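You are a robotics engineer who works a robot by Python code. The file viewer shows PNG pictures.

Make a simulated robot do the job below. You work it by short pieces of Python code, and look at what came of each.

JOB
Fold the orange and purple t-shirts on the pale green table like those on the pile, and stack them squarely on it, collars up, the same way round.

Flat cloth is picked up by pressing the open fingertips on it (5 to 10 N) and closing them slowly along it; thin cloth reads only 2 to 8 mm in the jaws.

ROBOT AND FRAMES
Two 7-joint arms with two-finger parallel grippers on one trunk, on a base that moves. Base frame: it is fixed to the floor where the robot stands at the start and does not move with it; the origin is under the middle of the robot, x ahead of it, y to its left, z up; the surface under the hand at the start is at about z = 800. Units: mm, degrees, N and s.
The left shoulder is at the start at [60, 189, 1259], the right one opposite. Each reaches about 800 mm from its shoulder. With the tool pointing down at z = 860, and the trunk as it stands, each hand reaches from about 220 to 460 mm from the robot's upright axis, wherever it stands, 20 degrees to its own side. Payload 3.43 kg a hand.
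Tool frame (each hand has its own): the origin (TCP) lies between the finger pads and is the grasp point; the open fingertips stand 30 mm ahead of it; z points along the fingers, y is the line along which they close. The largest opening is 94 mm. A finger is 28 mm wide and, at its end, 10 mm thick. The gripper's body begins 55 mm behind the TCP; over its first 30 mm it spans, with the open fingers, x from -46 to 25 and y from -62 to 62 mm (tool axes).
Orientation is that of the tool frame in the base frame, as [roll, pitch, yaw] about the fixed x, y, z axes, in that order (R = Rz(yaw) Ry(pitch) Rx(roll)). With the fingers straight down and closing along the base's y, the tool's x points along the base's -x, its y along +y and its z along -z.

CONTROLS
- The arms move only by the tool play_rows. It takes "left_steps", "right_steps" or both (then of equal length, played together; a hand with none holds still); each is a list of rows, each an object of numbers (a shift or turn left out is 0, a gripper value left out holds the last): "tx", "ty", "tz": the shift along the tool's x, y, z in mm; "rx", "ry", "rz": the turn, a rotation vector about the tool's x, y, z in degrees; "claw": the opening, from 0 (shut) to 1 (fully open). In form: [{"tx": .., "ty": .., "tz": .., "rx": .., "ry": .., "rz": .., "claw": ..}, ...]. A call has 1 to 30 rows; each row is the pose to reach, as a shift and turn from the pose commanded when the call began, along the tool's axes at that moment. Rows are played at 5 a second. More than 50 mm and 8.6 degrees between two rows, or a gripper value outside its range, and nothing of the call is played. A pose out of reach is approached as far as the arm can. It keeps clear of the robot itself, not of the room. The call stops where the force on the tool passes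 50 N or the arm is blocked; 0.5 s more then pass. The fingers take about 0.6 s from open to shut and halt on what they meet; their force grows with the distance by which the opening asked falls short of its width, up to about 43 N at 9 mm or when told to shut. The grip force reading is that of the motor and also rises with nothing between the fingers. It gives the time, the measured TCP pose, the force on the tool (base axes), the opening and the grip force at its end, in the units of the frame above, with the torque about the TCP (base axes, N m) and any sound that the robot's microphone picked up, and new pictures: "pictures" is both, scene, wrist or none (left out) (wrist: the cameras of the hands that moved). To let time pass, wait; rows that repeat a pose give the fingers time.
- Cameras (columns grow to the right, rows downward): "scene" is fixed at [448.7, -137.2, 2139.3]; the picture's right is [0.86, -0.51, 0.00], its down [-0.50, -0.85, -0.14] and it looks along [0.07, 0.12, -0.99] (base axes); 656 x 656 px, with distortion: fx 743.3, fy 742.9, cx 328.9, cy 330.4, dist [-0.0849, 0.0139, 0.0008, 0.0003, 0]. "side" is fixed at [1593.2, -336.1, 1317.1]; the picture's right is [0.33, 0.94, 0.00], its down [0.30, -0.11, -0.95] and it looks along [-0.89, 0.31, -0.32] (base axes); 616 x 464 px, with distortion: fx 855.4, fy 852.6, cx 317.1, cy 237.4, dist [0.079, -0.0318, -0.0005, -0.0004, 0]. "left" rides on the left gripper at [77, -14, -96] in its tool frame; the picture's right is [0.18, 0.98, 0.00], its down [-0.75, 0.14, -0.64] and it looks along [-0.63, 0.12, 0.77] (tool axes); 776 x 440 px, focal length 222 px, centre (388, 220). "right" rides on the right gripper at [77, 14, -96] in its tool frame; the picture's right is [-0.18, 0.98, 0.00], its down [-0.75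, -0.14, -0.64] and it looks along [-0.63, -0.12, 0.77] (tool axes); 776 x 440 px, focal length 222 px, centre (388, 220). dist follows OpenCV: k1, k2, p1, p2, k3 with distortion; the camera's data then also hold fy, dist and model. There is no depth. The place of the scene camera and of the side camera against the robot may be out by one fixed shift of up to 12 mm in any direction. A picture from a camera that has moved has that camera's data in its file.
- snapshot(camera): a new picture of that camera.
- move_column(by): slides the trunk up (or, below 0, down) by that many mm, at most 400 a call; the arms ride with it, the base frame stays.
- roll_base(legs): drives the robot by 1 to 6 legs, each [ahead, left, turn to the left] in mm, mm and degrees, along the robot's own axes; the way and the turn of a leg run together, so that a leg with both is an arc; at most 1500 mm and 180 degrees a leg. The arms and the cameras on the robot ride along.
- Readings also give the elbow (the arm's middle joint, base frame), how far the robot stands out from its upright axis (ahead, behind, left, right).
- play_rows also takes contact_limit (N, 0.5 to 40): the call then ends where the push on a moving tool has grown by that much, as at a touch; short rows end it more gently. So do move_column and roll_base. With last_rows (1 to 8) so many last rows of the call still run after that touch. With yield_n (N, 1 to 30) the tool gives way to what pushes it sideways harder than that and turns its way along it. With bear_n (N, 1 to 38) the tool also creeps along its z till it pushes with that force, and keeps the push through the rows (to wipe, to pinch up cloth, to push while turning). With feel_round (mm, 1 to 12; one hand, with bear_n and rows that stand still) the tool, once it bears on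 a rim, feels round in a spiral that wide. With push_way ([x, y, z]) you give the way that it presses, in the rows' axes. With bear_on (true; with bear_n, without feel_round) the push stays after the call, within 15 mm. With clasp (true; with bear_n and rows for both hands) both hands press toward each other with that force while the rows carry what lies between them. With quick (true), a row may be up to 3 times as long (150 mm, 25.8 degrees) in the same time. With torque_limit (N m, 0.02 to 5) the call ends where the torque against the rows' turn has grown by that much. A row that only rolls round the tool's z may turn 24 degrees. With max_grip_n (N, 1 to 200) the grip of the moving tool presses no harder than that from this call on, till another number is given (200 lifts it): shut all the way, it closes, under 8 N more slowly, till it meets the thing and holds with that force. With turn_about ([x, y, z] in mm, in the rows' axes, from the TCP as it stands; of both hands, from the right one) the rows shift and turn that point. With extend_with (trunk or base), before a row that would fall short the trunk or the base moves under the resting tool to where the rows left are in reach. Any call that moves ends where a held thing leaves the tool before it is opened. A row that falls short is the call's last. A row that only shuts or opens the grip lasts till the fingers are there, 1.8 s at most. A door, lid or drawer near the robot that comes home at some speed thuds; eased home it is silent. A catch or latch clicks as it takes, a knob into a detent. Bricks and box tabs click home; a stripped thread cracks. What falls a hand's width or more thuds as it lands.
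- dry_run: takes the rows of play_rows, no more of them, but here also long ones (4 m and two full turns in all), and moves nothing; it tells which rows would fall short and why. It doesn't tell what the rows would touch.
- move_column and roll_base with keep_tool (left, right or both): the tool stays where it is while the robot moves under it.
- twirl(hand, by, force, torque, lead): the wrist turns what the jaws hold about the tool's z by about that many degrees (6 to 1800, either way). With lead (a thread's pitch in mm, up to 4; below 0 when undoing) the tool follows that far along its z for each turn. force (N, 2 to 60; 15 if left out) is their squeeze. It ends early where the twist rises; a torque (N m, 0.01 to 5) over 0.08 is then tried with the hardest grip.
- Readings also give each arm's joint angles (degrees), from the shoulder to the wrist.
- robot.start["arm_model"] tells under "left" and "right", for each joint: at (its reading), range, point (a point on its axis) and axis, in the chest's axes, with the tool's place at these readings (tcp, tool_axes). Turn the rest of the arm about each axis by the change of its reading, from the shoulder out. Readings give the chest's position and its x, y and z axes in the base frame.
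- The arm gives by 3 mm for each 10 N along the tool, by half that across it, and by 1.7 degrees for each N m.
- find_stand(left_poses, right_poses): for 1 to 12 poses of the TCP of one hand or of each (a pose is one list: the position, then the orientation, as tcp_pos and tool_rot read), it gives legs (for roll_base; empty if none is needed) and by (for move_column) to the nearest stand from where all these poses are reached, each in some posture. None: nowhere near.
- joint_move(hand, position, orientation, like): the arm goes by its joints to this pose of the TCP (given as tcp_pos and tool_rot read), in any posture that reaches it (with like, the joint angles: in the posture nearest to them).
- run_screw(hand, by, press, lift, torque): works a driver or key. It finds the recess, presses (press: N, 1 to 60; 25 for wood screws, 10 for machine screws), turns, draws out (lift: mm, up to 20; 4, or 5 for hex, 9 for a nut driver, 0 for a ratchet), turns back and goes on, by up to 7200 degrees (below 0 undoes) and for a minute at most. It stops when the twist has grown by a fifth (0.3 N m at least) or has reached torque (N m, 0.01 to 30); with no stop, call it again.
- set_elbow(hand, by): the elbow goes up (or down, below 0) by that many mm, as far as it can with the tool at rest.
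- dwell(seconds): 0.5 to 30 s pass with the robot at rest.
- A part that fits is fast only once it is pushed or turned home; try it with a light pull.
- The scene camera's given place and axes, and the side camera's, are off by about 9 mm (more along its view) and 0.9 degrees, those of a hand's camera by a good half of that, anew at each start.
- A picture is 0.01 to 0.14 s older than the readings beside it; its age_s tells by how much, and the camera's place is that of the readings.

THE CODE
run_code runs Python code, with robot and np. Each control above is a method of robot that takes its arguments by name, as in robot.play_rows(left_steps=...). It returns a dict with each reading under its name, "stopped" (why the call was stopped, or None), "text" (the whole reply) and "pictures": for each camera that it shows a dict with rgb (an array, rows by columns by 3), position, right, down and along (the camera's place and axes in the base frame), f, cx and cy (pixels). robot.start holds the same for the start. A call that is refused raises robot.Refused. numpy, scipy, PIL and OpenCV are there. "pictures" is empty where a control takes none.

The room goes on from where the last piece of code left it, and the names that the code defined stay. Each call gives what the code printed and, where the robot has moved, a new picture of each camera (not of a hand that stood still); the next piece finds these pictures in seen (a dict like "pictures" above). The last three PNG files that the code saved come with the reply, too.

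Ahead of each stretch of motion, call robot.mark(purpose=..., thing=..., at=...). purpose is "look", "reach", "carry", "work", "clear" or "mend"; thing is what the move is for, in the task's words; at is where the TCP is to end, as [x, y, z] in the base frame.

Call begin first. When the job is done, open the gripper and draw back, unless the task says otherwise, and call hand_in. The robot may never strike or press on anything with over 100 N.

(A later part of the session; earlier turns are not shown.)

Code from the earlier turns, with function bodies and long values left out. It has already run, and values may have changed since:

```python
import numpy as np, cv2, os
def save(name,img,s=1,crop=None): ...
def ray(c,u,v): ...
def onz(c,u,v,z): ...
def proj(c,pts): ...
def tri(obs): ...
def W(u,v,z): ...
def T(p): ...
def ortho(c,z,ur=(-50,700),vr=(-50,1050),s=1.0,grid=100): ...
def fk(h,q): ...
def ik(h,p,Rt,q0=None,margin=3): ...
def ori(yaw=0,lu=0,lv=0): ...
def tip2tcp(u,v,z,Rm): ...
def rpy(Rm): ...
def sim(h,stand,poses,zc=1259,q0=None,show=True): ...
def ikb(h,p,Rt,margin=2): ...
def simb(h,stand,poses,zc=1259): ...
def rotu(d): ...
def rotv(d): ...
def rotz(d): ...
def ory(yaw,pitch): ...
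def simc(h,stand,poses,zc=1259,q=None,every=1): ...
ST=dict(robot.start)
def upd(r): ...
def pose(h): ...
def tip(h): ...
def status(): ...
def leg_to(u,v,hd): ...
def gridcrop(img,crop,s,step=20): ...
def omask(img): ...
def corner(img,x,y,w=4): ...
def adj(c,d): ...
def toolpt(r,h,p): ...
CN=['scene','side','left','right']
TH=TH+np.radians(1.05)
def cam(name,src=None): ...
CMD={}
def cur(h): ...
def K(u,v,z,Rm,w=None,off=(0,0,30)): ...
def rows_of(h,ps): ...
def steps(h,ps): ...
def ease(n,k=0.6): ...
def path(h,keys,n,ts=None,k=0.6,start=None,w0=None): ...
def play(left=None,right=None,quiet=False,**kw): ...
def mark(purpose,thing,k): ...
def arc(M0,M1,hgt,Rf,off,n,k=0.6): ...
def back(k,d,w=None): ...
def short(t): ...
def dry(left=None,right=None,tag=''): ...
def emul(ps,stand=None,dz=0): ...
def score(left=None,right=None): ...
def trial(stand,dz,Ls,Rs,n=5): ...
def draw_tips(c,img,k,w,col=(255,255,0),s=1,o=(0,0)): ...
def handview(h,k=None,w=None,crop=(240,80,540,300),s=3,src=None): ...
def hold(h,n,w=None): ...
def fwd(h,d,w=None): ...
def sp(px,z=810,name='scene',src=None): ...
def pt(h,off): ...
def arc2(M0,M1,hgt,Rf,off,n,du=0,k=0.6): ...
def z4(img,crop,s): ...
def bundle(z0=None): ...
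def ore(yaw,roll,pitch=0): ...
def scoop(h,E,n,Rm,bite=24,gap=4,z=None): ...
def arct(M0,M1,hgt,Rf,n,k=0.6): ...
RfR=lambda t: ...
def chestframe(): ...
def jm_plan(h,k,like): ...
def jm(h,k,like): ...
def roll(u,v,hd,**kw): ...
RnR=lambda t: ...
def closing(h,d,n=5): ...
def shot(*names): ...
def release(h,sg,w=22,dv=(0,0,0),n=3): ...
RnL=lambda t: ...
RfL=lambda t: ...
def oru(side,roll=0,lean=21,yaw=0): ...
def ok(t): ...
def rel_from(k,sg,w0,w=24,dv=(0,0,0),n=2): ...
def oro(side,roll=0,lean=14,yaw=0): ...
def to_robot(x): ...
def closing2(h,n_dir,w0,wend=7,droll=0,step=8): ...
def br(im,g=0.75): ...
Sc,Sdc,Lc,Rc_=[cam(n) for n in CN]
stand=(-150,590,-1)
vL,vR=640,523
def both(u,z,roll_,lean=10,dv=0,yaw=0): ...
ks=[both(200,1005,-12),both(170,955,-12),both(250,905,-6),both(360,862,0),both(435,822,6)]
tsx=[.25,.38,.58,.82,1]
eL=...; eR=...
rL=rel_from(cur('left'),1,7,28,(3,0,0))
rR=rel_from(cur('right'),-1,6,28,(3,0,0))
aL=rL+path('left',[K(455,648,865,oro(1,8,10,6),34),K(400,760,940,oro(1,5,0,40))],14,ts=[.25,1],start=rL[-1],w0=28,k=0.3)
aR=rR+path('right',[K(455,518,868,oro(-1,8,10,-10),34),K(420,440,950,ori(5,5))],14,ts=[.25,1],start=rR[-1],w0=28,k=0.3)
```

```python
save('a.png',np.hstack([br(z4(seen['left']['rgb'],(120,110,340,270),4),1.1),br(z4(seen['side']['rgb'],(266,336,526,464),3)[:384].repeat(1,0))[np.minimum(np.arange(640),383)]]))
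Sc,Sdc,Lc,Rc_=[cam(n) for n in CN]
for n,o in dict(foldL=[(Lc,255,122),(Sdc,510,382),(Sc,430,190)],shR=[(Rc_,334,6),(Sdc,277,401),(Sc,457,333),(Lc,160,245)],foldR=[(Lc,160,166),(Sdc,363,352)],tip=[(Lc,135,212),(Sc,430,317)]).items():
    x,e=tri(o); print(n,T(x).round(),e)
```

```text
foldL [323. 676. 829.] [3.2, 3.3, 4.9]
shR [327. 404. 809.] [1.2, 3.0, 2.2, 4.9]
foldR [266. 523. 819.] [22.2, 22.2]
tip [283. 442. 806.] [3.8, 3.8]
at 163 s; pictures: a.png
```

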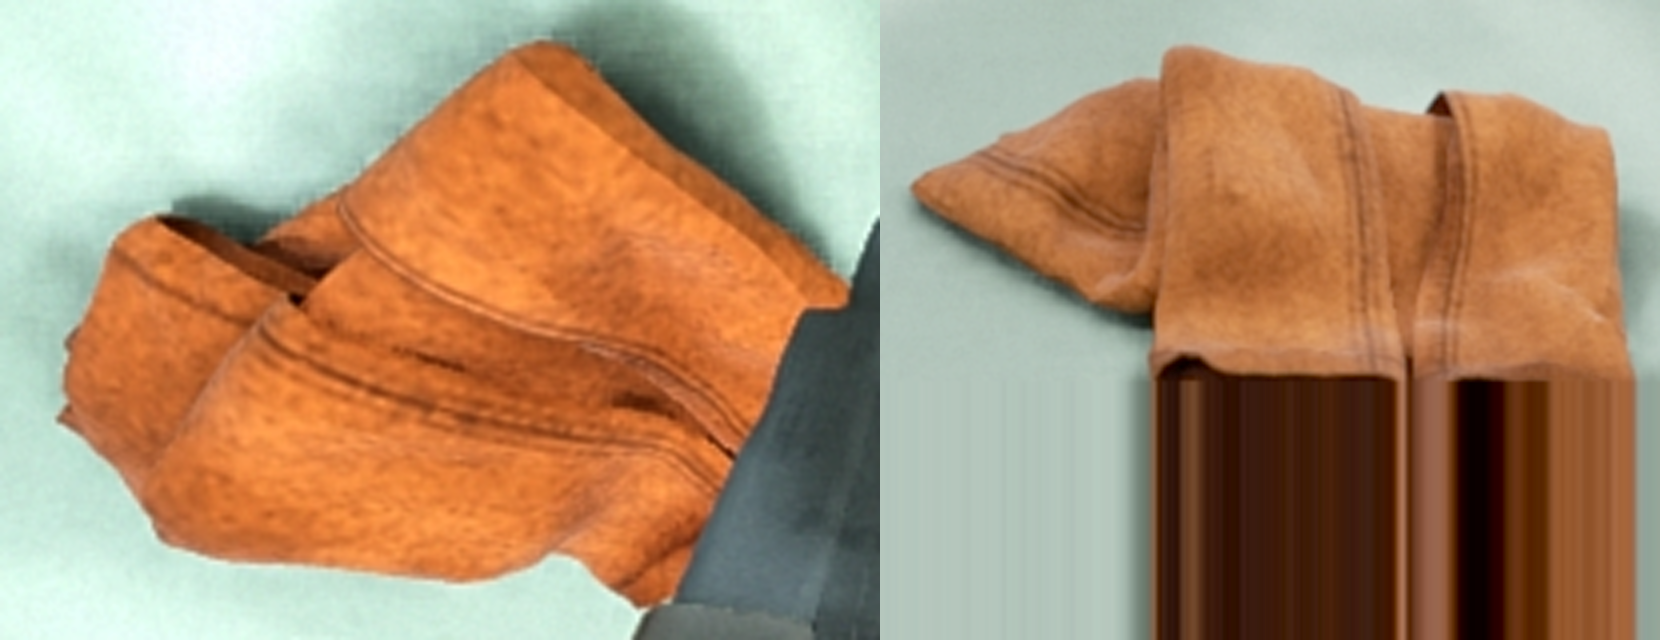

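```python
kP=K(362,555,822,ori(8),94)
aR=path('right',[K(372,535,895,ori(8),94),kP],9,k=0.5)
sR=[K(362-140*s,555+35*s,818,ori(8-32*s)) for s in ease(12,0.6)]
if ok(dry(None,aR+sR)):
    mark('mend','orange t-shirt',sR[-1])
    r=play(None,aR,quiet=True)
    r=play(None,hold('right',6),bear_n=3.5)
    z0=tip('right')[2]
    if not r['stopped'] and r['right_wrist_force'][2]>1.2:
        r=play(None,[K(362-140*s,555+35*s,z0,ori(8-32*s)) for s in ease(12,0.6)],bear_n=3.5)
```

```text
{'r': (25.9, 3.4)} every row is in reach
["right joints allow a turn about the tool's z of: [160.0, -180.0]", 'stops so far: 3']
["right joints allow a turn about the tool's z of: [160.0, -180.0]", 'stops so far: 3']
t 166.7 stopped None base [-147.  589.] -1.4 chest z 1254.3
  left tip [401.4 761.6 939.3] dir [ 0.1  0.1 -1. ] w 33.9 gf 0.1 F [0.0, 0.0, -0.7] q [ -2.  47.  28.  68.  -6.  33. -42.]
  right tip [362.6 555.8 819. ] dir [ 0. -0. -1.] w 93.9 gf 0.0 F [-0.5, -0.5, 1.7] q [-20.  79.   3.  70.  -0.  29.  11.]
right off by 4.1
["right joints allow a turn about the tool's z of: [120.0, -230.0]", 'stops so far: 3']
t 169.7 stopped None base [-147.  589.] -1.4 chest z 1254.3
  left tip [401.2 761.6 939.2] dir [ 0.1  0.1 -1. ] w 33.9 gf 0.1 F [0.2, 0.0, -0.6] q [ -2.  47.  28.  68.  -6.  33. -42.]
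  right tip [222.3 589.8 814.9] dir [-0.  0. -1.] w 94.0 gf 0.1 F [0.9, -0.5, 2.2] q [-32.  64.  16.  94.   1.   5.  54.]
at 170 s; pictures: scene, right, side
```

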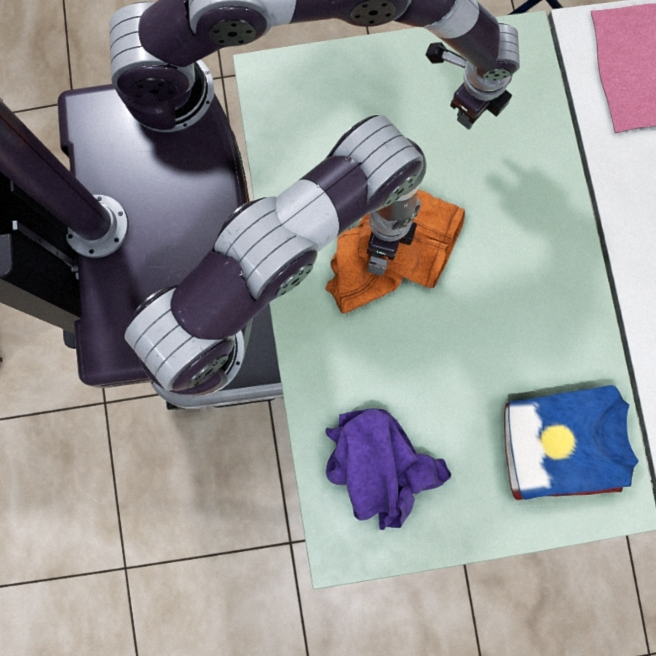

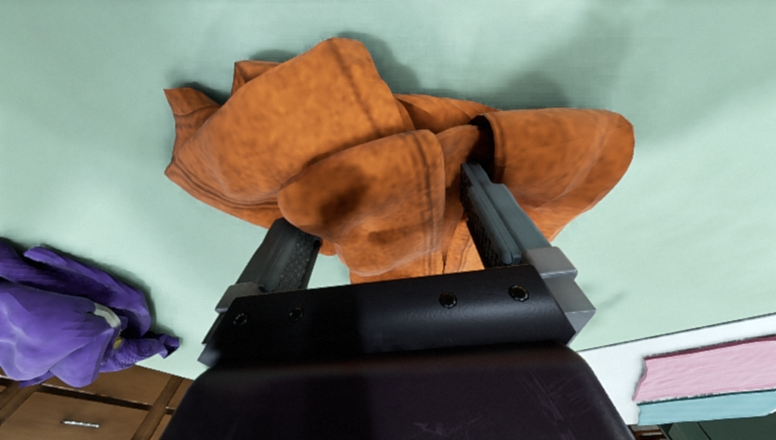

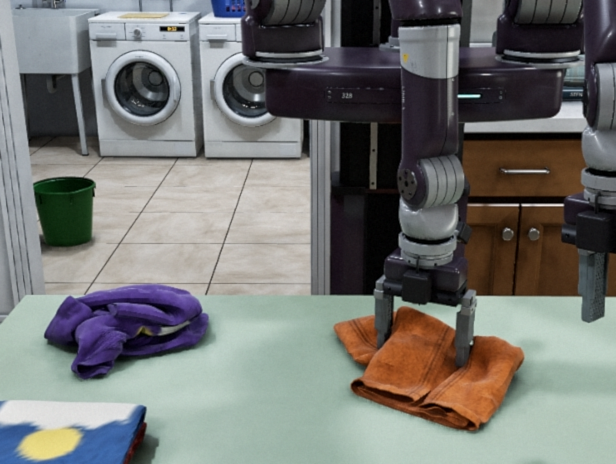

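```python
Sc,Sdc=cam('scene'),cam('side')
hr=T(tri([(Sc,433,289),(Sdc,351,388)])[0]); hl=T(tri([(Sc,465,208),(Sdc,478,430)])[0]); print(hr,hl,sp((433,289),812),sp((465,208),812))
hr,hl=sp((433,289),812),sp((465,208),812)
e_=(hl-hr)/np.linalg.norm(hl-hr); n_=np.array([-e_[1],e_[0]]); yw=np.degrees(np.arctan2(-n_[1],-n_[0])); print(e_,n_,yw)
gL,dL=scoop('left',hl-21*e_,n_,oro(1,-4,12,yw),bite=32,z=803); gR,dR=scoop('right',hr+21*e_,n_,oro(-1,-4,12,yw),bite=32,z=806)
m=tip('right')
aR=path('right',[K(m[0]+4,m[1]-4,880,ori(-18),94),K(280,520,890,oro(-1,-2,8,yw-20),55),back(gR,42)],16,ts=[.25,.65,1],k=0.3)
aL=path('left',[K(385,690,900,oro(1,-2,14,yw+20),36),back(gL,42)],16,ts=[.65,1],k=0.6)
if ok(dry(aL,aR)):
    mark('mend','orange t-shirt',gR)
    r=play(aL,aR,pictures='both'); pc=r['pictures']
    save('a.png',np.hstack([handview('left',gL,crop=(280,90,480,250),s=3,src=pc),handview('right',gR,crop=(280,90,480,250),s=3,src=pc)]))
```

```text
[300.8 492.4 808.2] [388.6 632.9 806. ] [300.2 490.2] [387.3 632.3]
[0.5 0.9] [-0.9  0.5] -31.513553037693075
 {'l': (16.5, 6.7), 'r': (20.7, 10.2)} every row is in reach
Traceback (most recent call last):
  File "code64", line 12, in <module>
    r=play(aL,aR,pictures='both'); pc=r['pictures']
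  File "code12", line 47, in play
    r=upd(robot.play_rows(**{h+'_steps':rows_of(h,ps) for h,ps in hs.items()},**kw))
          ~~~~~~~~~~~~~~~^^^^^^^^^^^^^^^^^^^^^^^^^^^^^^^^^^^^^^^^^^^^^^^^^^^^^^^^^^
Refused: row 6 steps farther than a row can; nothing moved
at 174 s; pictures: scene, side
```

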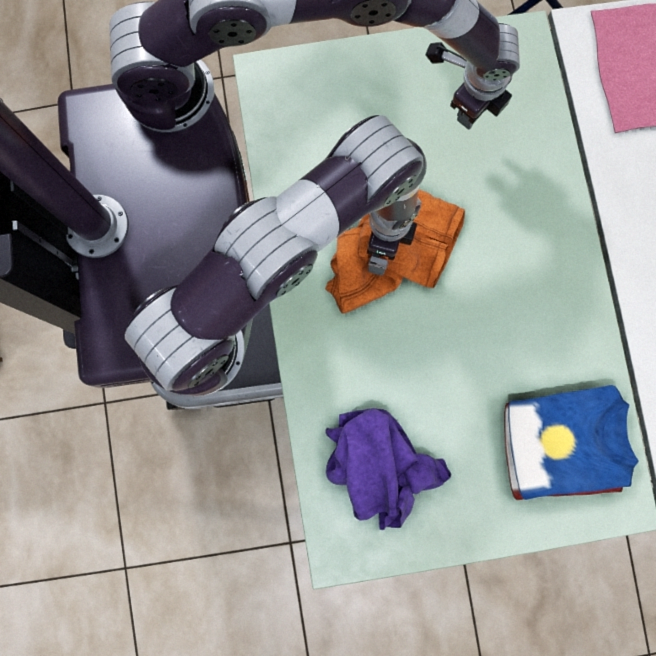

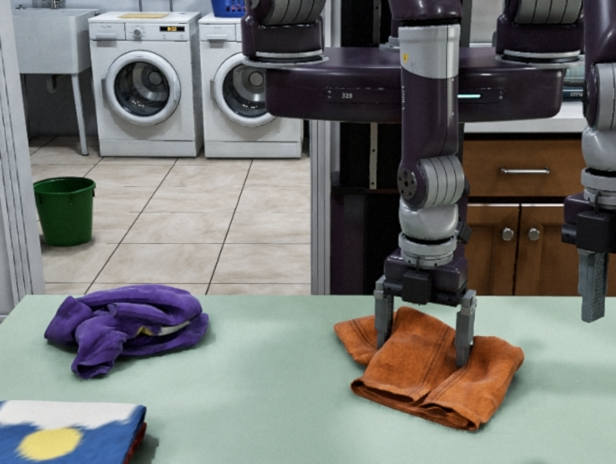

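```python
def plan(L=None,R=None,tl=None,tr=None,k=0.4,vmax=35,nmin=3,preL=(),preR=(),w0L=None,w0R=None):
    for n in range(nmin,90):
        out=[];good=True
        for h,ks,ts,pre,w0 in(('left',L,tl,preL,w0L),('right',R,tr,preR,w0R)):
            if not ks: out.append(None); continue
            ps=list(pre)+path(h,ks,n,ts=ts,k=k,start=pre[-1] if pre else None,w0=w0 if w0 is not None else (pre[-1][2] if pre else None))
            a,b=steps(h,ps); good&=(a<=vmax and b<=8.3); out.append(ps)
        if good: return out
def go(LR,purpose,thing,check=True,**kw):
    L,R=LR; n=len(L or R)
    if check:
        st=-(-n//30); sub=lambda ps: ps and ps[::-1][::st][::-1]
        s=score(sub(L),sub(R))
        if s!='OK': print('NOT RUN:',s); return None
    mark(purpose,thing,(R or L)[-1])
    parts=-(-n//30); sz=-(-n//parts)
    for i in range(0,n,sz):
        last=i+sz>=n
        r=play(L and L[i:i+sz],R and R[i:i+sz],quiet=not last,**(kw if last else {}))
        if r['stopped']:
            if not last: status()
            break
    return r
_play=play
def play(left=None,right=None,quiet=False,**kw):
    hs={h:ps for h,ps in(('left',left),('right',right)) if ps}
    r=upd(robot.play_rows(**{h+'_steps':rows_of(h,ps) for h,ps in hs.items()},**kw))
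    for h,ps in hs.items():
        err=np.linalg.norm(pose(h)[0]-ps[-1][0])
        if r['stopped'] or 'bear_n' in kw or 'yield_n' in kw or err>4:
            CMD.pop(h,None)
            if err>4 and 'bear_n' not in kw: print(h,'off by',round(err,1))
        else: CMD[h]=ps[-1][:2]
    extra=[l for l in r['text'].split('\n') if not l.startswith(('t:','left_','right_','trunk','robot x','stands','chest','stops so far')) and 'joints allow' not in l]
    if extra: print(extra)
    if not quiet: status()
    return r
def status():
    b=ST['robot x, y, heading']
    print('t',ST['t'],'base',T([b[0],b[1]]).round(),round(b[2]-np.degrees(TH),1),'chest',round(ST['chest position'][2]))
    for h in('left','right'):
        print(' ',h[0],tip(h).round(1),'w',ST[h+'_width'],'gf',ST[h+'_finger_force'],'F',ST[h+'_wrist_force'],'q',[round(x) for x in ST[h+'_joint angles']])
r=go(plan([K(385,690,900,oro(1,-2,14,yw+20),36),back(gL,42)],[K(m[0]+4,m[1]-4,880,ori(-12),94),K(280,520,890,oro(-1,-2,8,yw-30),55),back(gR,42)],[.65,1],[.22,.65,1]),'mend','orange t-shirt',pictures='wrist')
if r: pc=r['pictures']; save('a.png',np.hstack([handview('left',gL,crop=(280,90,480,250),s=2.5,src=pc),handview('right',gR,crop=(280,90,480,250),s=2.5,src=pc)]))
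```

```text
t 180.5 base [-147.  589.] -1.4 chest 1254
  l [372.5 628.6 843.4] w 36.9 gf 0.0 F [0.3, 0.2, -0.4] q [-12, 72, 22, 47, 14, 48, -118]
  r [297.4 506.5 846.6] w 35.4 gf 0.1 F [-0.6, 0.0, 0.7] q [-10, 40, 58, 61, 37, 20, -85]
at 181 s; pictures: scene, right, left, side, a.png
```

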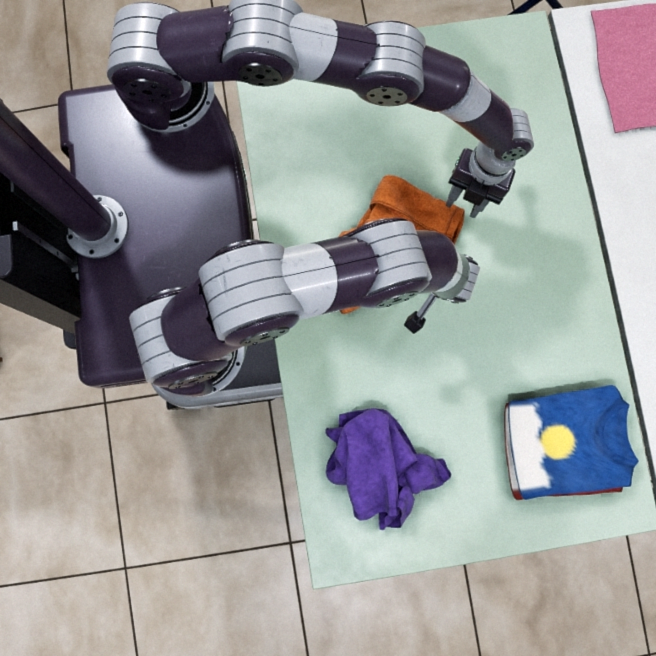

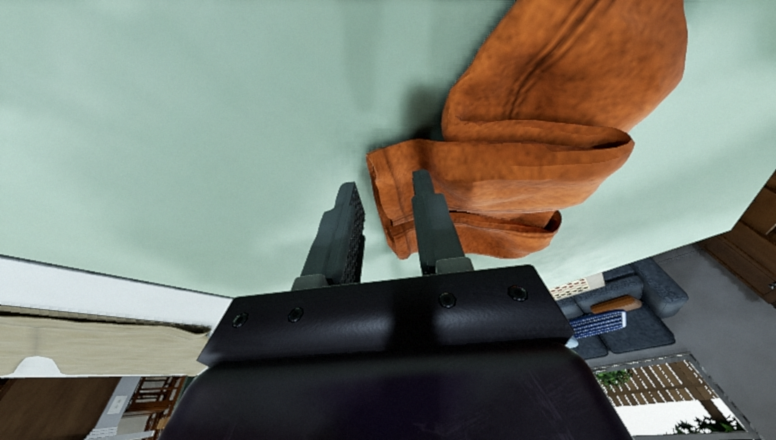

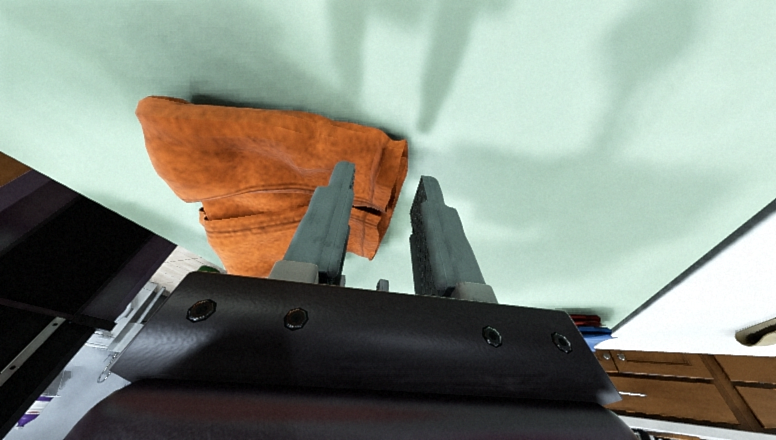

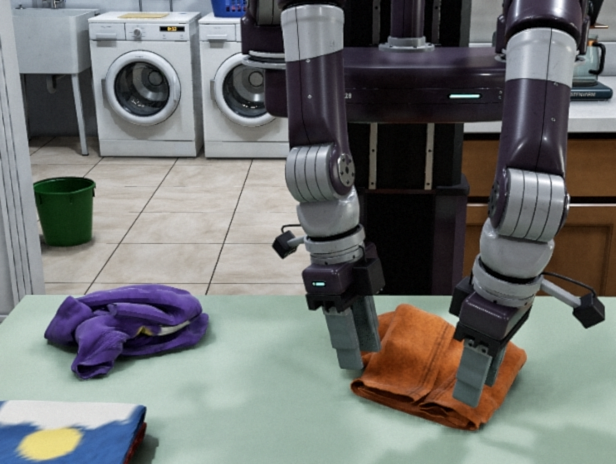

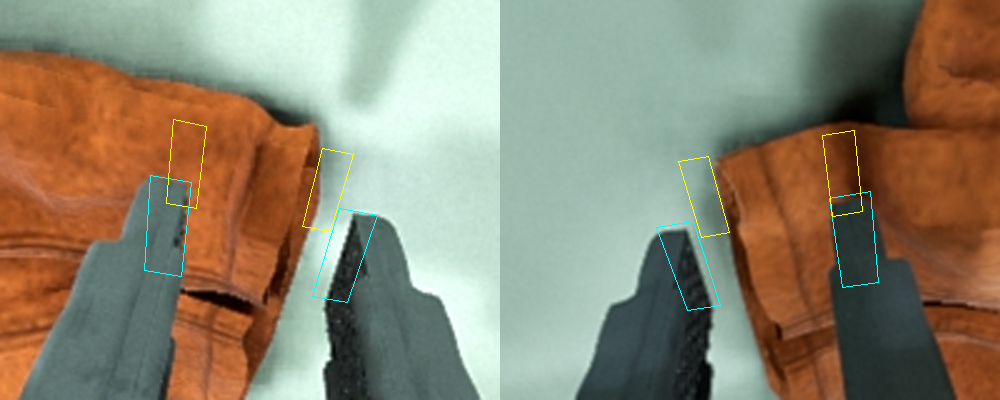

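```python
def grab(kL,kR,nL,nR,wend=5,droll=2,force=6.5,purpose='work',thing='orange t-shirt',pre=5):
    """come down on the poses, bear, and close with the inner fingers staying put"""
    ks={h:k for h,k in(('left',kL),('right',kR)) if k}
    LR=plan(kL and [back(kL,18),back(kL,3)],kR and [back(kR,18),back(kR,3)],vmax=14,k=0.5)
    r=go(LR,'mend' if purpose=='mend' else 'reach',thing)
    if not r or r['stopped']: return None
    r=play(kL and hold('left',pre),kR and hold('right',pre),bear_n=force,quiet=True)
    if r['stopped']: status(); return None
    if min(r[h+'_wrist_force'][2] for h in ks)<force*0.55: r=play(kL and hold('left',3),kR and hold('right',3),bear_n=force,quiet=True)
    print('pressed',{h:(tip(h)[2].round(1),r[h+'_wrist_force'][2]) for h in ks})
    mark(purpose,thing,list(ks.values())[-1]); n=max(1,int(round((max(k[2] for k in ks.values())-16)/7)))
    return play(kL and closing2('left',nL,kL[2],wend,droll,(kL[2]-16)/n),kR and closing2('right',nR,kR[2],wend,droll,(kR[2]-16)/n),bear_n=force-0.5,pictures='wrist')
def jaws(r,name='a.png'):
    pc=r['pictures']; save(name,np.hstack([br(z4(pc[h]['rgb'],(300,120,480,240),2.5),.85) for h in('left','right') if h in pc]))
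gL,dL=scoop('left',hl-21*e_-3*n_,n_,oro(1,-4,12,yw),bite=34,z=803); gR,dR=scoop('right',hr+26*e_,n_,oro(-1,-4,12,yw),bite=34,z=806)
r=grab(gL,gR,n_,n_,purpose='mend')
if r and min(r['left_width'],r['right_width'])>2.5:
    jaws(r)
    a,b_=tip('left'),tip('right')
    r=go(plan([K(a[0]-25,a[1]+15,890,oro(1,-2,12,-24)),K(315,625,1025,oro(1,0,12,0))],[K(b_[0]-5,b_[1]-5,893,oro(-1,-2,12,-24)),K(315,506,1028,oro(-1,0,12,0))],[.38,1],[.38,1],vmax=22),'mend','orange t-shirt')
```

```text
t 181.8 base [-147.  589.] -1.4 chest 1254
  l [367.9 621.5 805.2] w 36.9 gf 0.0 F [0.2, -0.1, -0.3] q [-13, 79, 20, 42, 14, 47, -117]
  r [300.9 519.5 808.2] w 38.4 gf 0.0 F [-0.4, -0.4, 0.9] q [-12, 49, 57, 54, 39, 19, -85]
pressed {'left': (np.float64(802.1), 7.1), 'right': (np.float64(806.9), 5.7)}
t 184.4 base [-147.  589.] -1.4 chest 1254
  l [354.  629.1 802.1] w 6.3 gf 4.3 F [0.5, -1.7, 5.8] q [-12, 78, 21, 44, 14, 46, -117]
  r [288.4 528.2 807.1] w 4.0 gf 43.1 F [0.8, -0.7, 6.5] q [-13, 48, 58, 54, 41, 20, -86]
t 188.2 base [-147.  589.] -1.4 chest 1254
  l [ 314.5  624.2 1022.5] w 3.6 gf 43.0 F [0.2, 0.0, -0.3] q [-14, 26, 33, 85, 20, 35, -92]
  r [ 313.   506.6 1025.2] w 3.9 gf 42.7 F [-0.3, 0.0, 0.6] q [-10, 17, 50, 73, 18, 40, -95]
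at 188 s; pictures: scene, right, left, side, a.png
```

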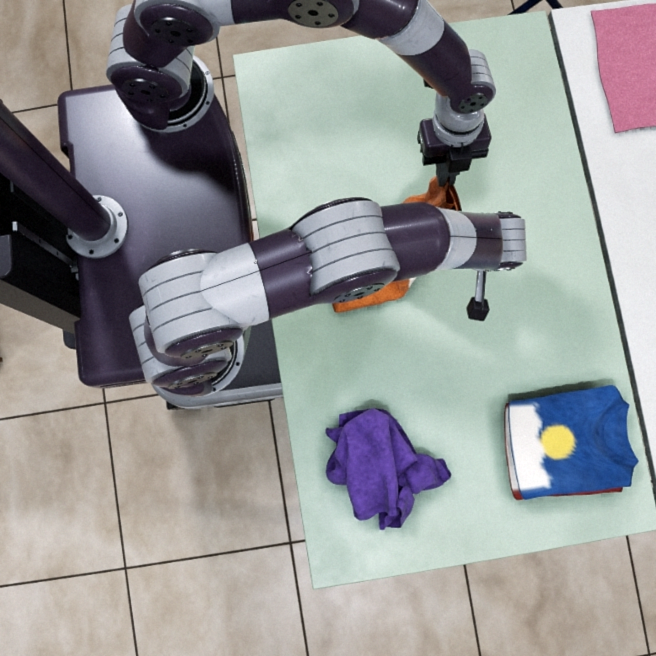

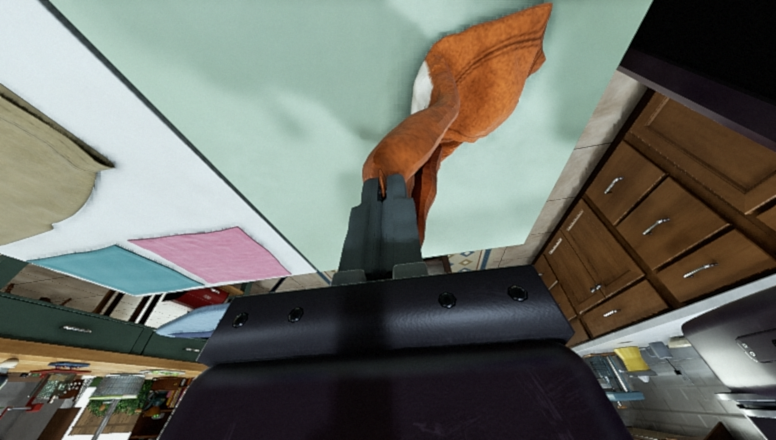

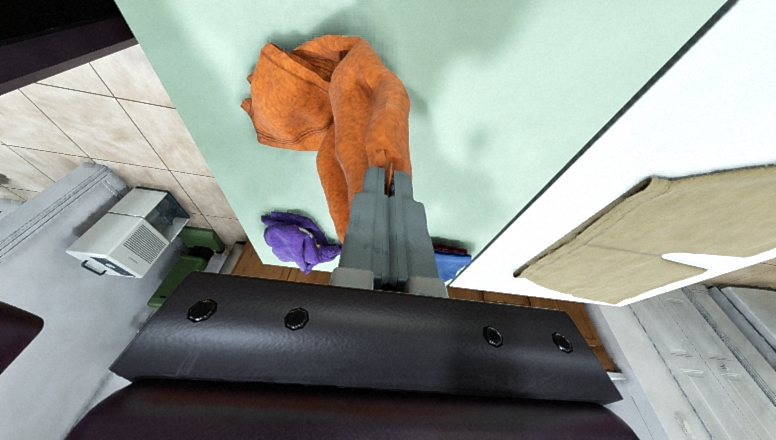

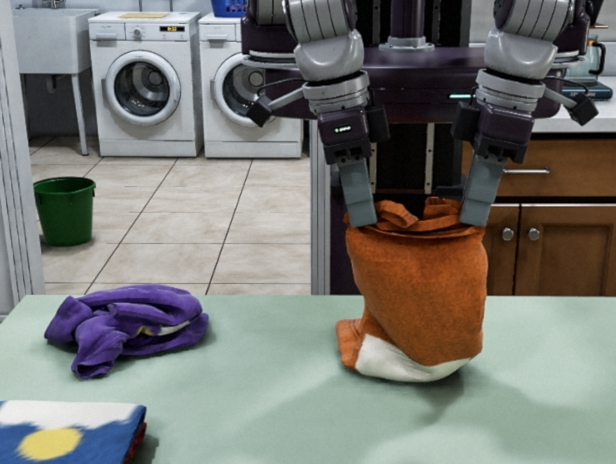

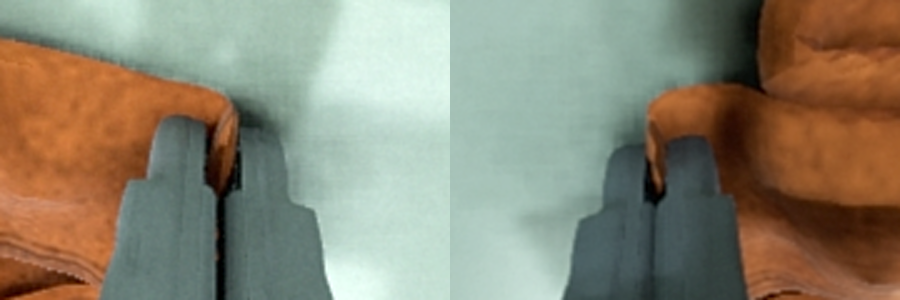

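```python
r=go(plan([K(375,622,1000,oro(1,0,12,0)),K(425,618,935,oro(1,0,12,0))],[K(375,502,1003,oro(-1,0,12,0)),K(425,498,938,oro(-1,0,12,0))],vmax=22),'mend','orange t-shirt')
if r and not r['stopped']:
    r=roll(-15,580,-1)
    r=go(plan([K(572,608,825,oro(1,0,12,0))],[K(572,488,828,oro(-1,0,12,0))],vmax=20),'mend','orange t-shirt')
```

```text
t 190.8 base [-147.  589.] -1.4 chest 1254
  l [424.3 617.  932.1] w 3.6 gf 43.0 F [0.2, 0.0, -0.3] q [-11, 60, 21, 53, 16, 45, -89]
  r [422.7 497.5 936.2] w 3.9 gf 42.6 F [-0.5, -0.1, 0.4] q [-7, 54, 34, 43, 16, 49, -95]
t 195.0 base [-15. 583.] -0.9 chest 1253
  l [571.3 608.3 825.3] w 3.6 gf 42.9 F [0.6, -0.1, -0.3] q [-11, 84, 14, 35, 16, 46, -89]
  r [571.6 488.  828.2] w 3.9 gf 43.4 F [0.1, -0.2, 0.8] q [-6, 80, 20, 31, 16, 48, -96]
at 195 s; pictures: scene, right, left, side
```

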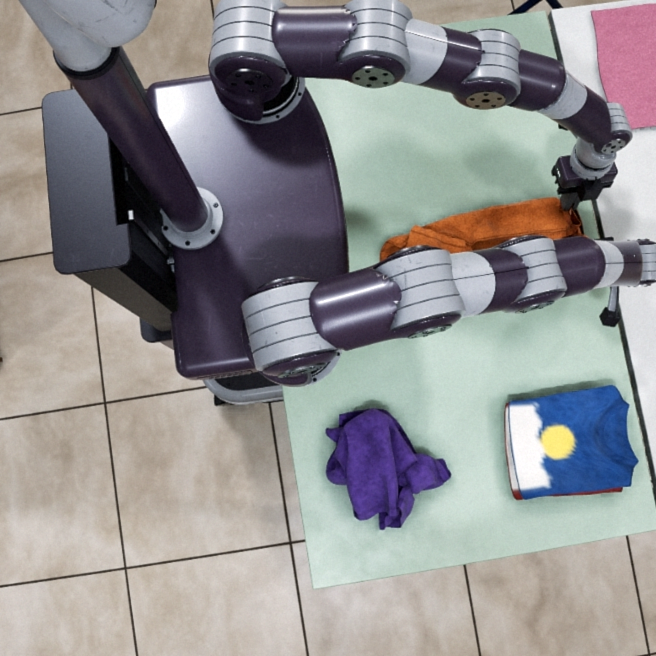

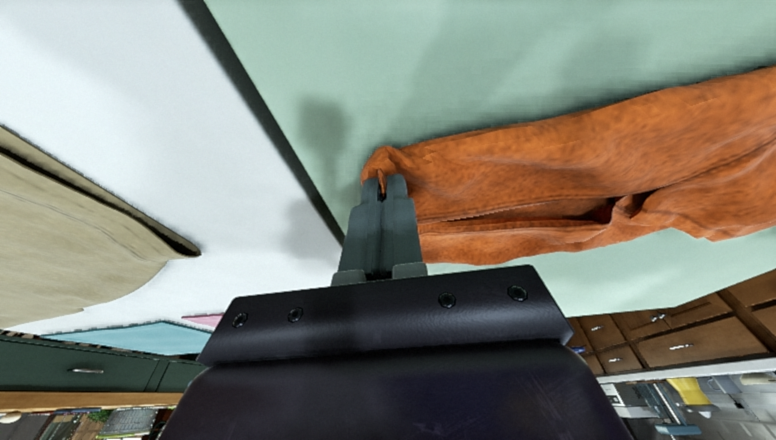

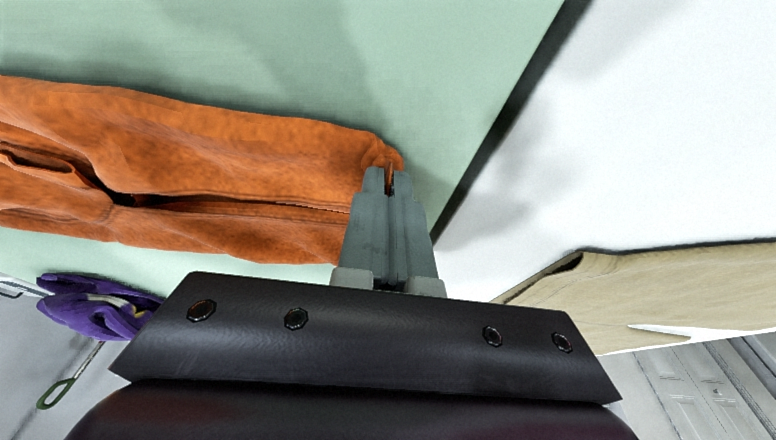

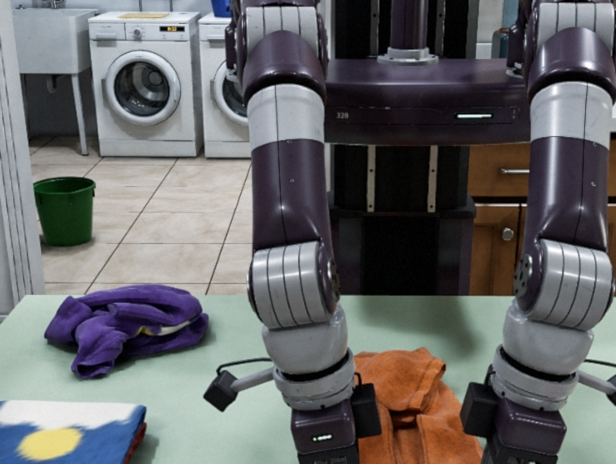

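```python
rL=rel_from(cur('left'),1,4,26,(8,0,-4)); rR=rel_from(cur('right'),-1,4,26,(8,0,-4))
r=go(plan([K(584,614,875,oro(1,6,12,0),34)],[K(584,482,878,oro(-1,6,12,0),34)],preL=rL,preR=rR,vmax=22),'clear','orange t-shirt')
if r and not r['stopped']:
    mark('reach','orange t-shirt',W(230,470,900))
    r=roll(-200,570,-1)
    r=go(plan([K(235,640,900,oro(1,0,8,10),36)],[K(235,455,900,oro(-1,0,8,-10),36)]),'reach','orange t-shirt',pictures='both')
    if r: pc=r['pictures']; save('a.png',np.hstack([ortho(cam(n,pc),812,(120,630),(400,700),1.3,50) for n in('scene','left','right')]))
```

```text
t 200.5 base [-15. 583.] -0.9 chest 1253
  l [583.9 614.  875. ] w 34.6 gf 0.0 F [0.3, 0.0, 0.0] q [-11, 69, 21, 45, 18, 37, -92]
  r [583.7 482.3 877.8] w 34.9 gf 0.0 F [-0.5, -0.2, 0.8] q [-5, 65, 29, 40, 18, 40, -100]
t 204.8 base [-201.  569.] -1.0 chest 1253
  l [235.9 640.5 900. ] w 34.6 gf 0.0 F [0.2, 0.1, 0.0] q [-12, 35, 45, 82, 26, 17, -92]
  r [236.1 455.2 899.8] w 34.9 gf 0.0 F [-0.5, -0.2, 0.6] q [-8, 30, 53, 75, 22, 20, -94]
at 205 s; pictures: scene, right, left, side, a.png
```

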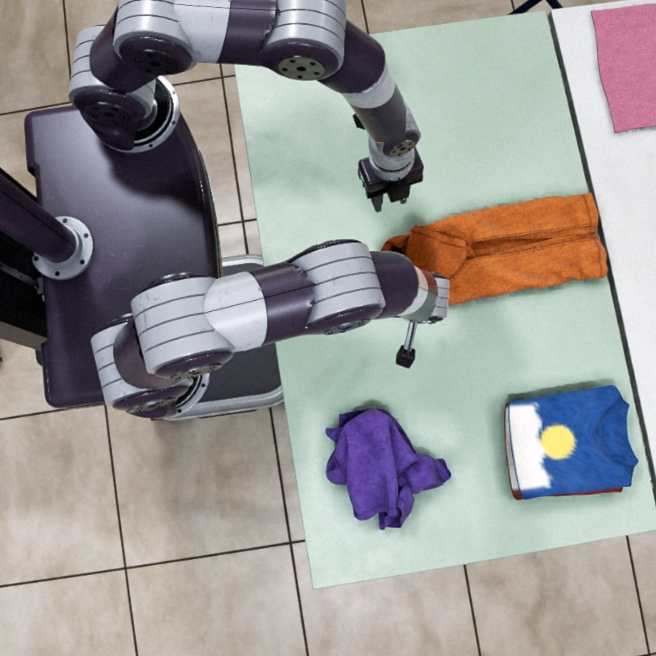

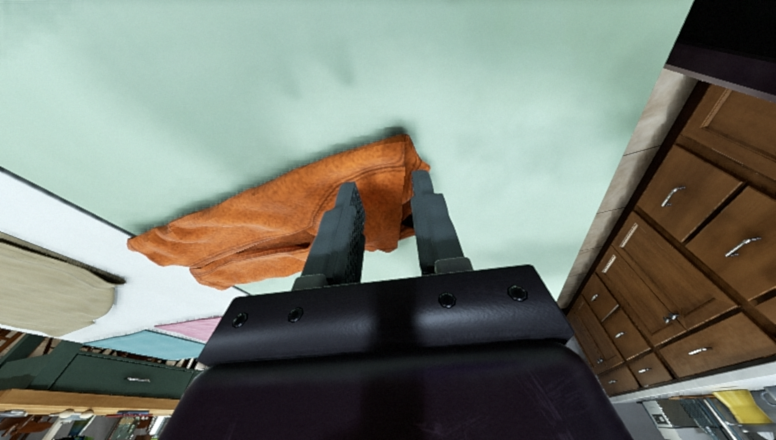

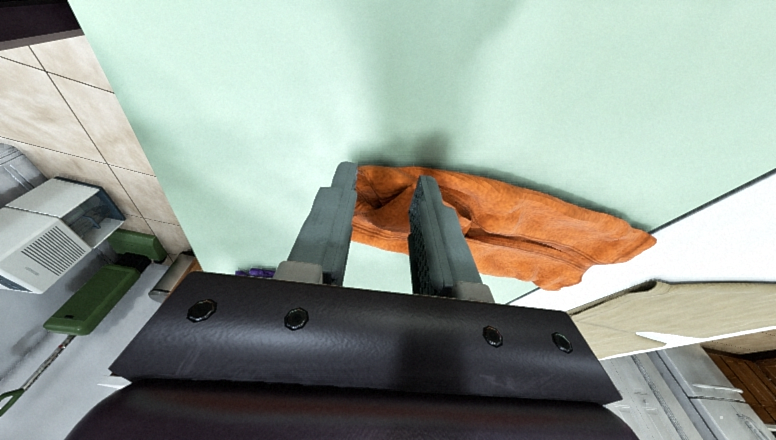

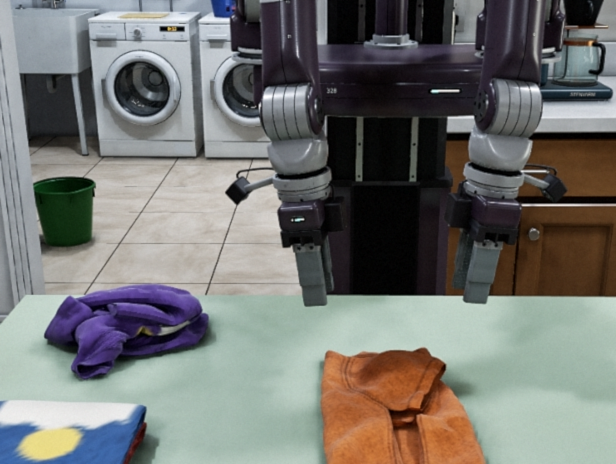

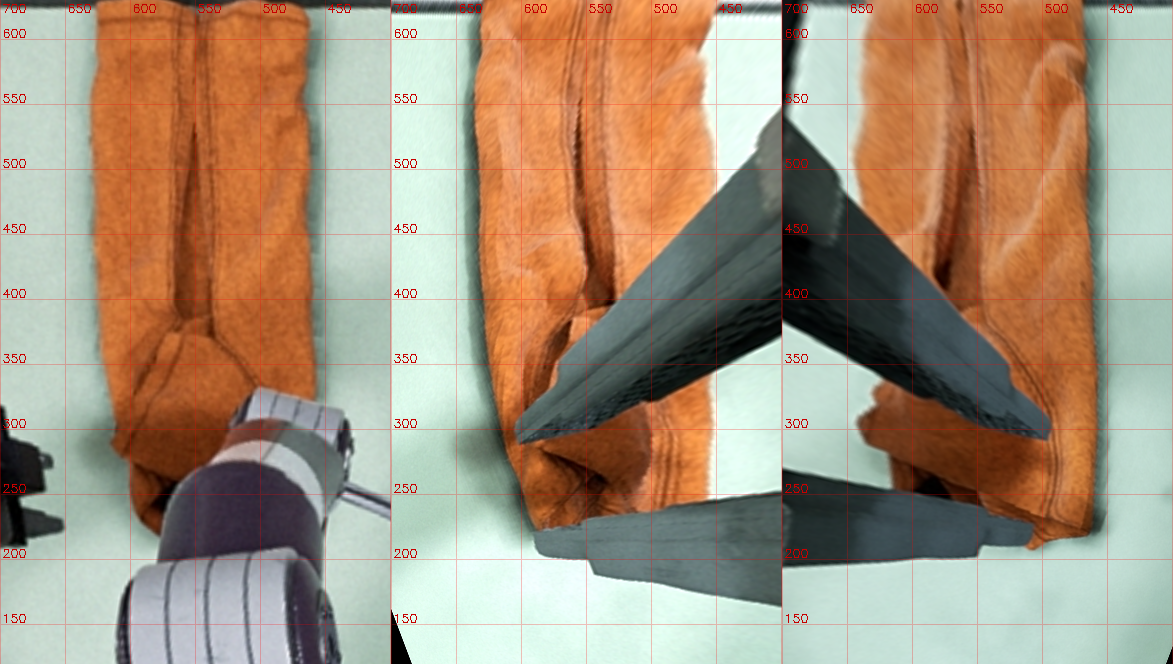

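```python
save('a.png',np.hstack([br(z4(seen['left']['rgb'],(340,150,480,270),4),.9),br(z4(seen['right']['rgb'],(320,120,450,270),3.2),.9),br(z4(seen['side']['rgb'],(310,335,470,455),4),.9)]))
```

```text
at 205 s; pictures: a.png
```

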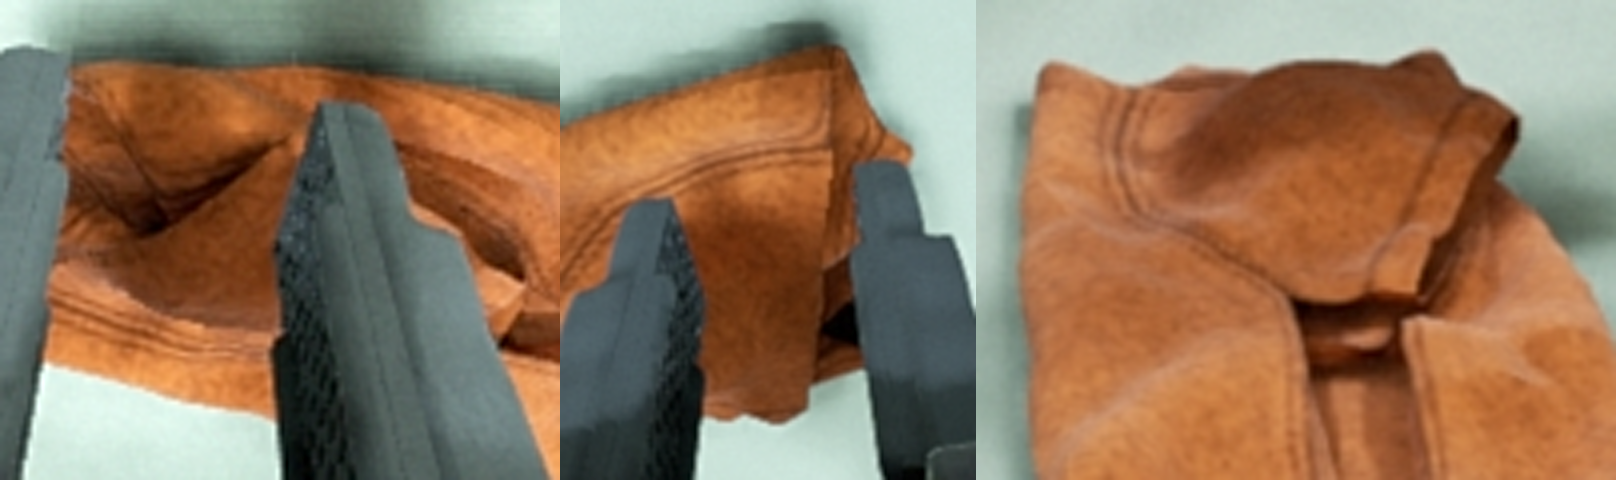

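```python
r=go(plan([K(222,577,862,oro(1,3,12,0),60)],[K(222,466,862,oro(-1,3,12,0),60)],vmax=20),'reach','orange t-shirt',pictures='both')
if r:
    pc=r['pictures']; save('a.png',np.hstack([br(z4(pc[h]['rgb'],(300,100,480,270),3.6),.9) for h in('left','right')]))
```

```text
t 206.3 base [-201.  569.] -1.0 chest 1253
  l [222.3 577.  861.6] w 59.5 gf 0.1 F [0.4, -0.1, 0.2] q [-20, 36, 57, 69, 42, 15, -110]
  r [223.4 465.3 862.6] w 59.8 gf 0.1 F [-0.4, -0.2, 0.6] q [-7, 30, 67, 64, 39, 19, -121]
at 206 s; pictures: scene, right, left, side, a.png
```

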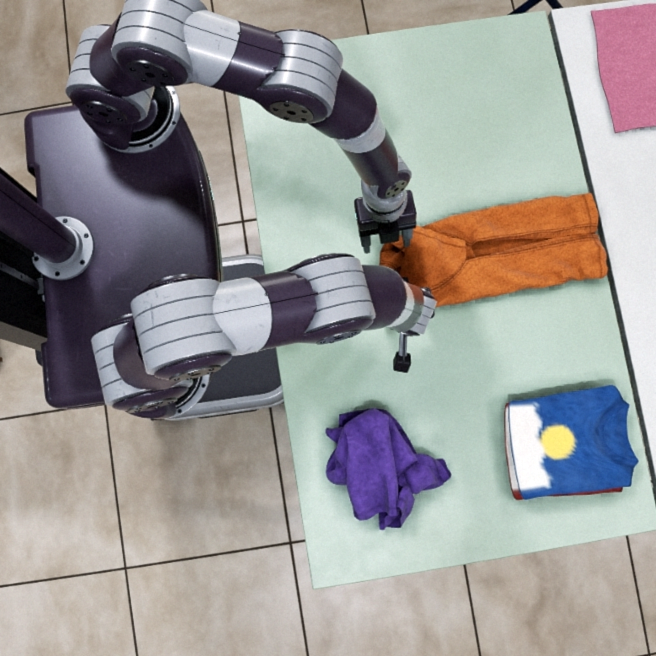

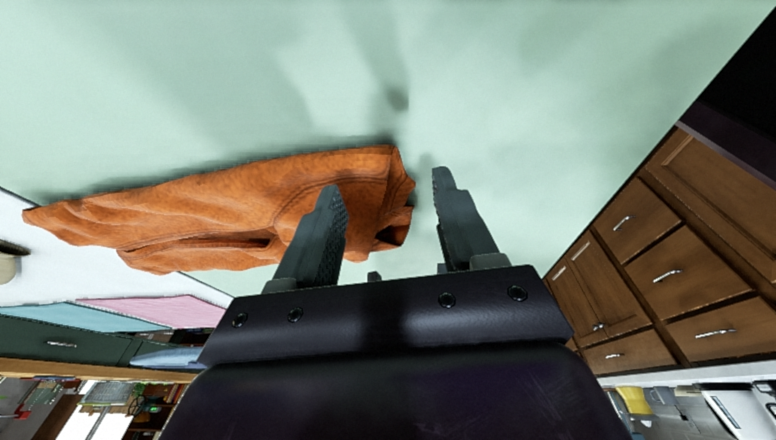

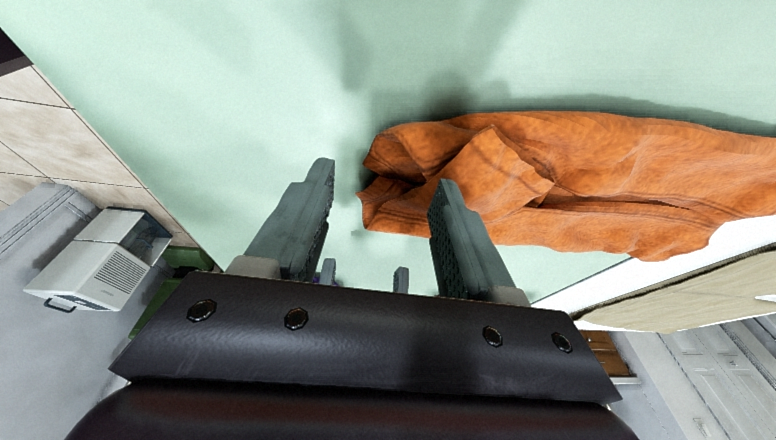

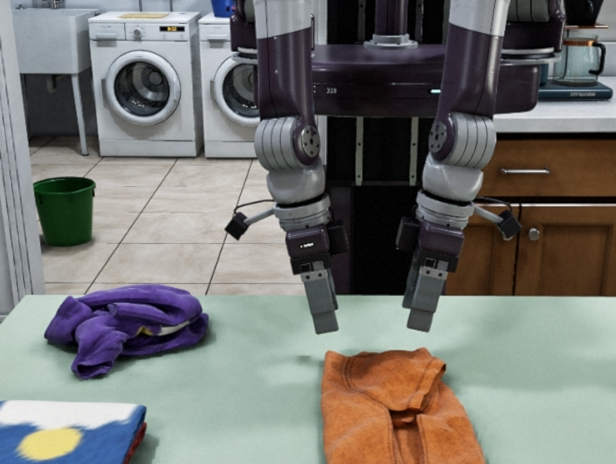

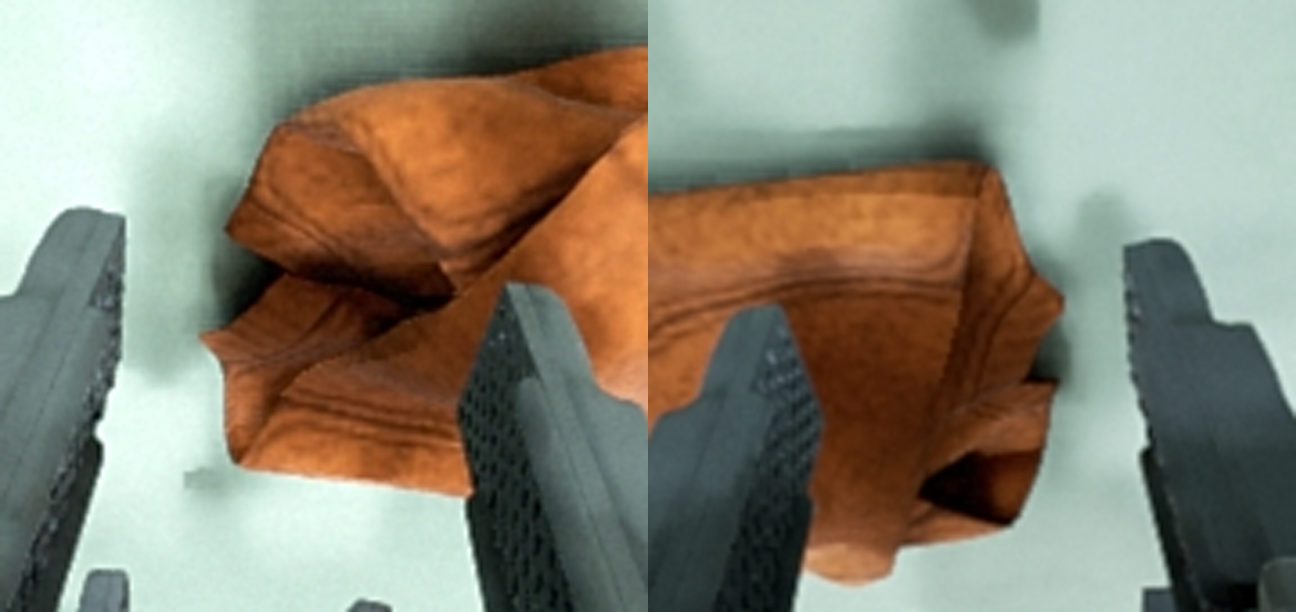

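```python
Sc,Sdc,Lc,Rc_=[cam(n) for n in CN]
for n,o in dict(Lmid=[(Lc,363,164),(Rc_,413,206)],Lcorner=[(Lc,377,134),(Rc_,402,245),(Sdc,424,348)],Rtip=[(Lc,356,193),(Rc_,415,183)],Rcorner=[(Lc,366,229),(Rc_,396,146),(Sdc,328,351)],sleevetip=[(Lc,492,126),(Sdc,445,366)],pleat=[(Lc,379,176),(Rc_,405,206)]).items():
    x,e=tri(o); print(n,T(x).round(),e)
save('a.png',np.hstack([br(z4(seen['left']['rgb'],(350,115,440,205),8),.7),br(z4(seen['scene']['rgb'],(370,215,430,275),12),.8)]))
```

```text
Lmid [211. 548. 805.] [1.5, 1.5]
Lcorner [224. 591. 825.] [7.9, 7.6, 1.6]
Rtip [206. 512. 807.] [0.5, 0.5]
Rcorner [219. 464. 816.] [2.2, 2.7, 2.1]
sleevetip [289. 611. 831.] [3.0, 3.0]
pleat [223. 541. 810.] [2.3, 2.3]
at 206 s; pictures: a.png
```

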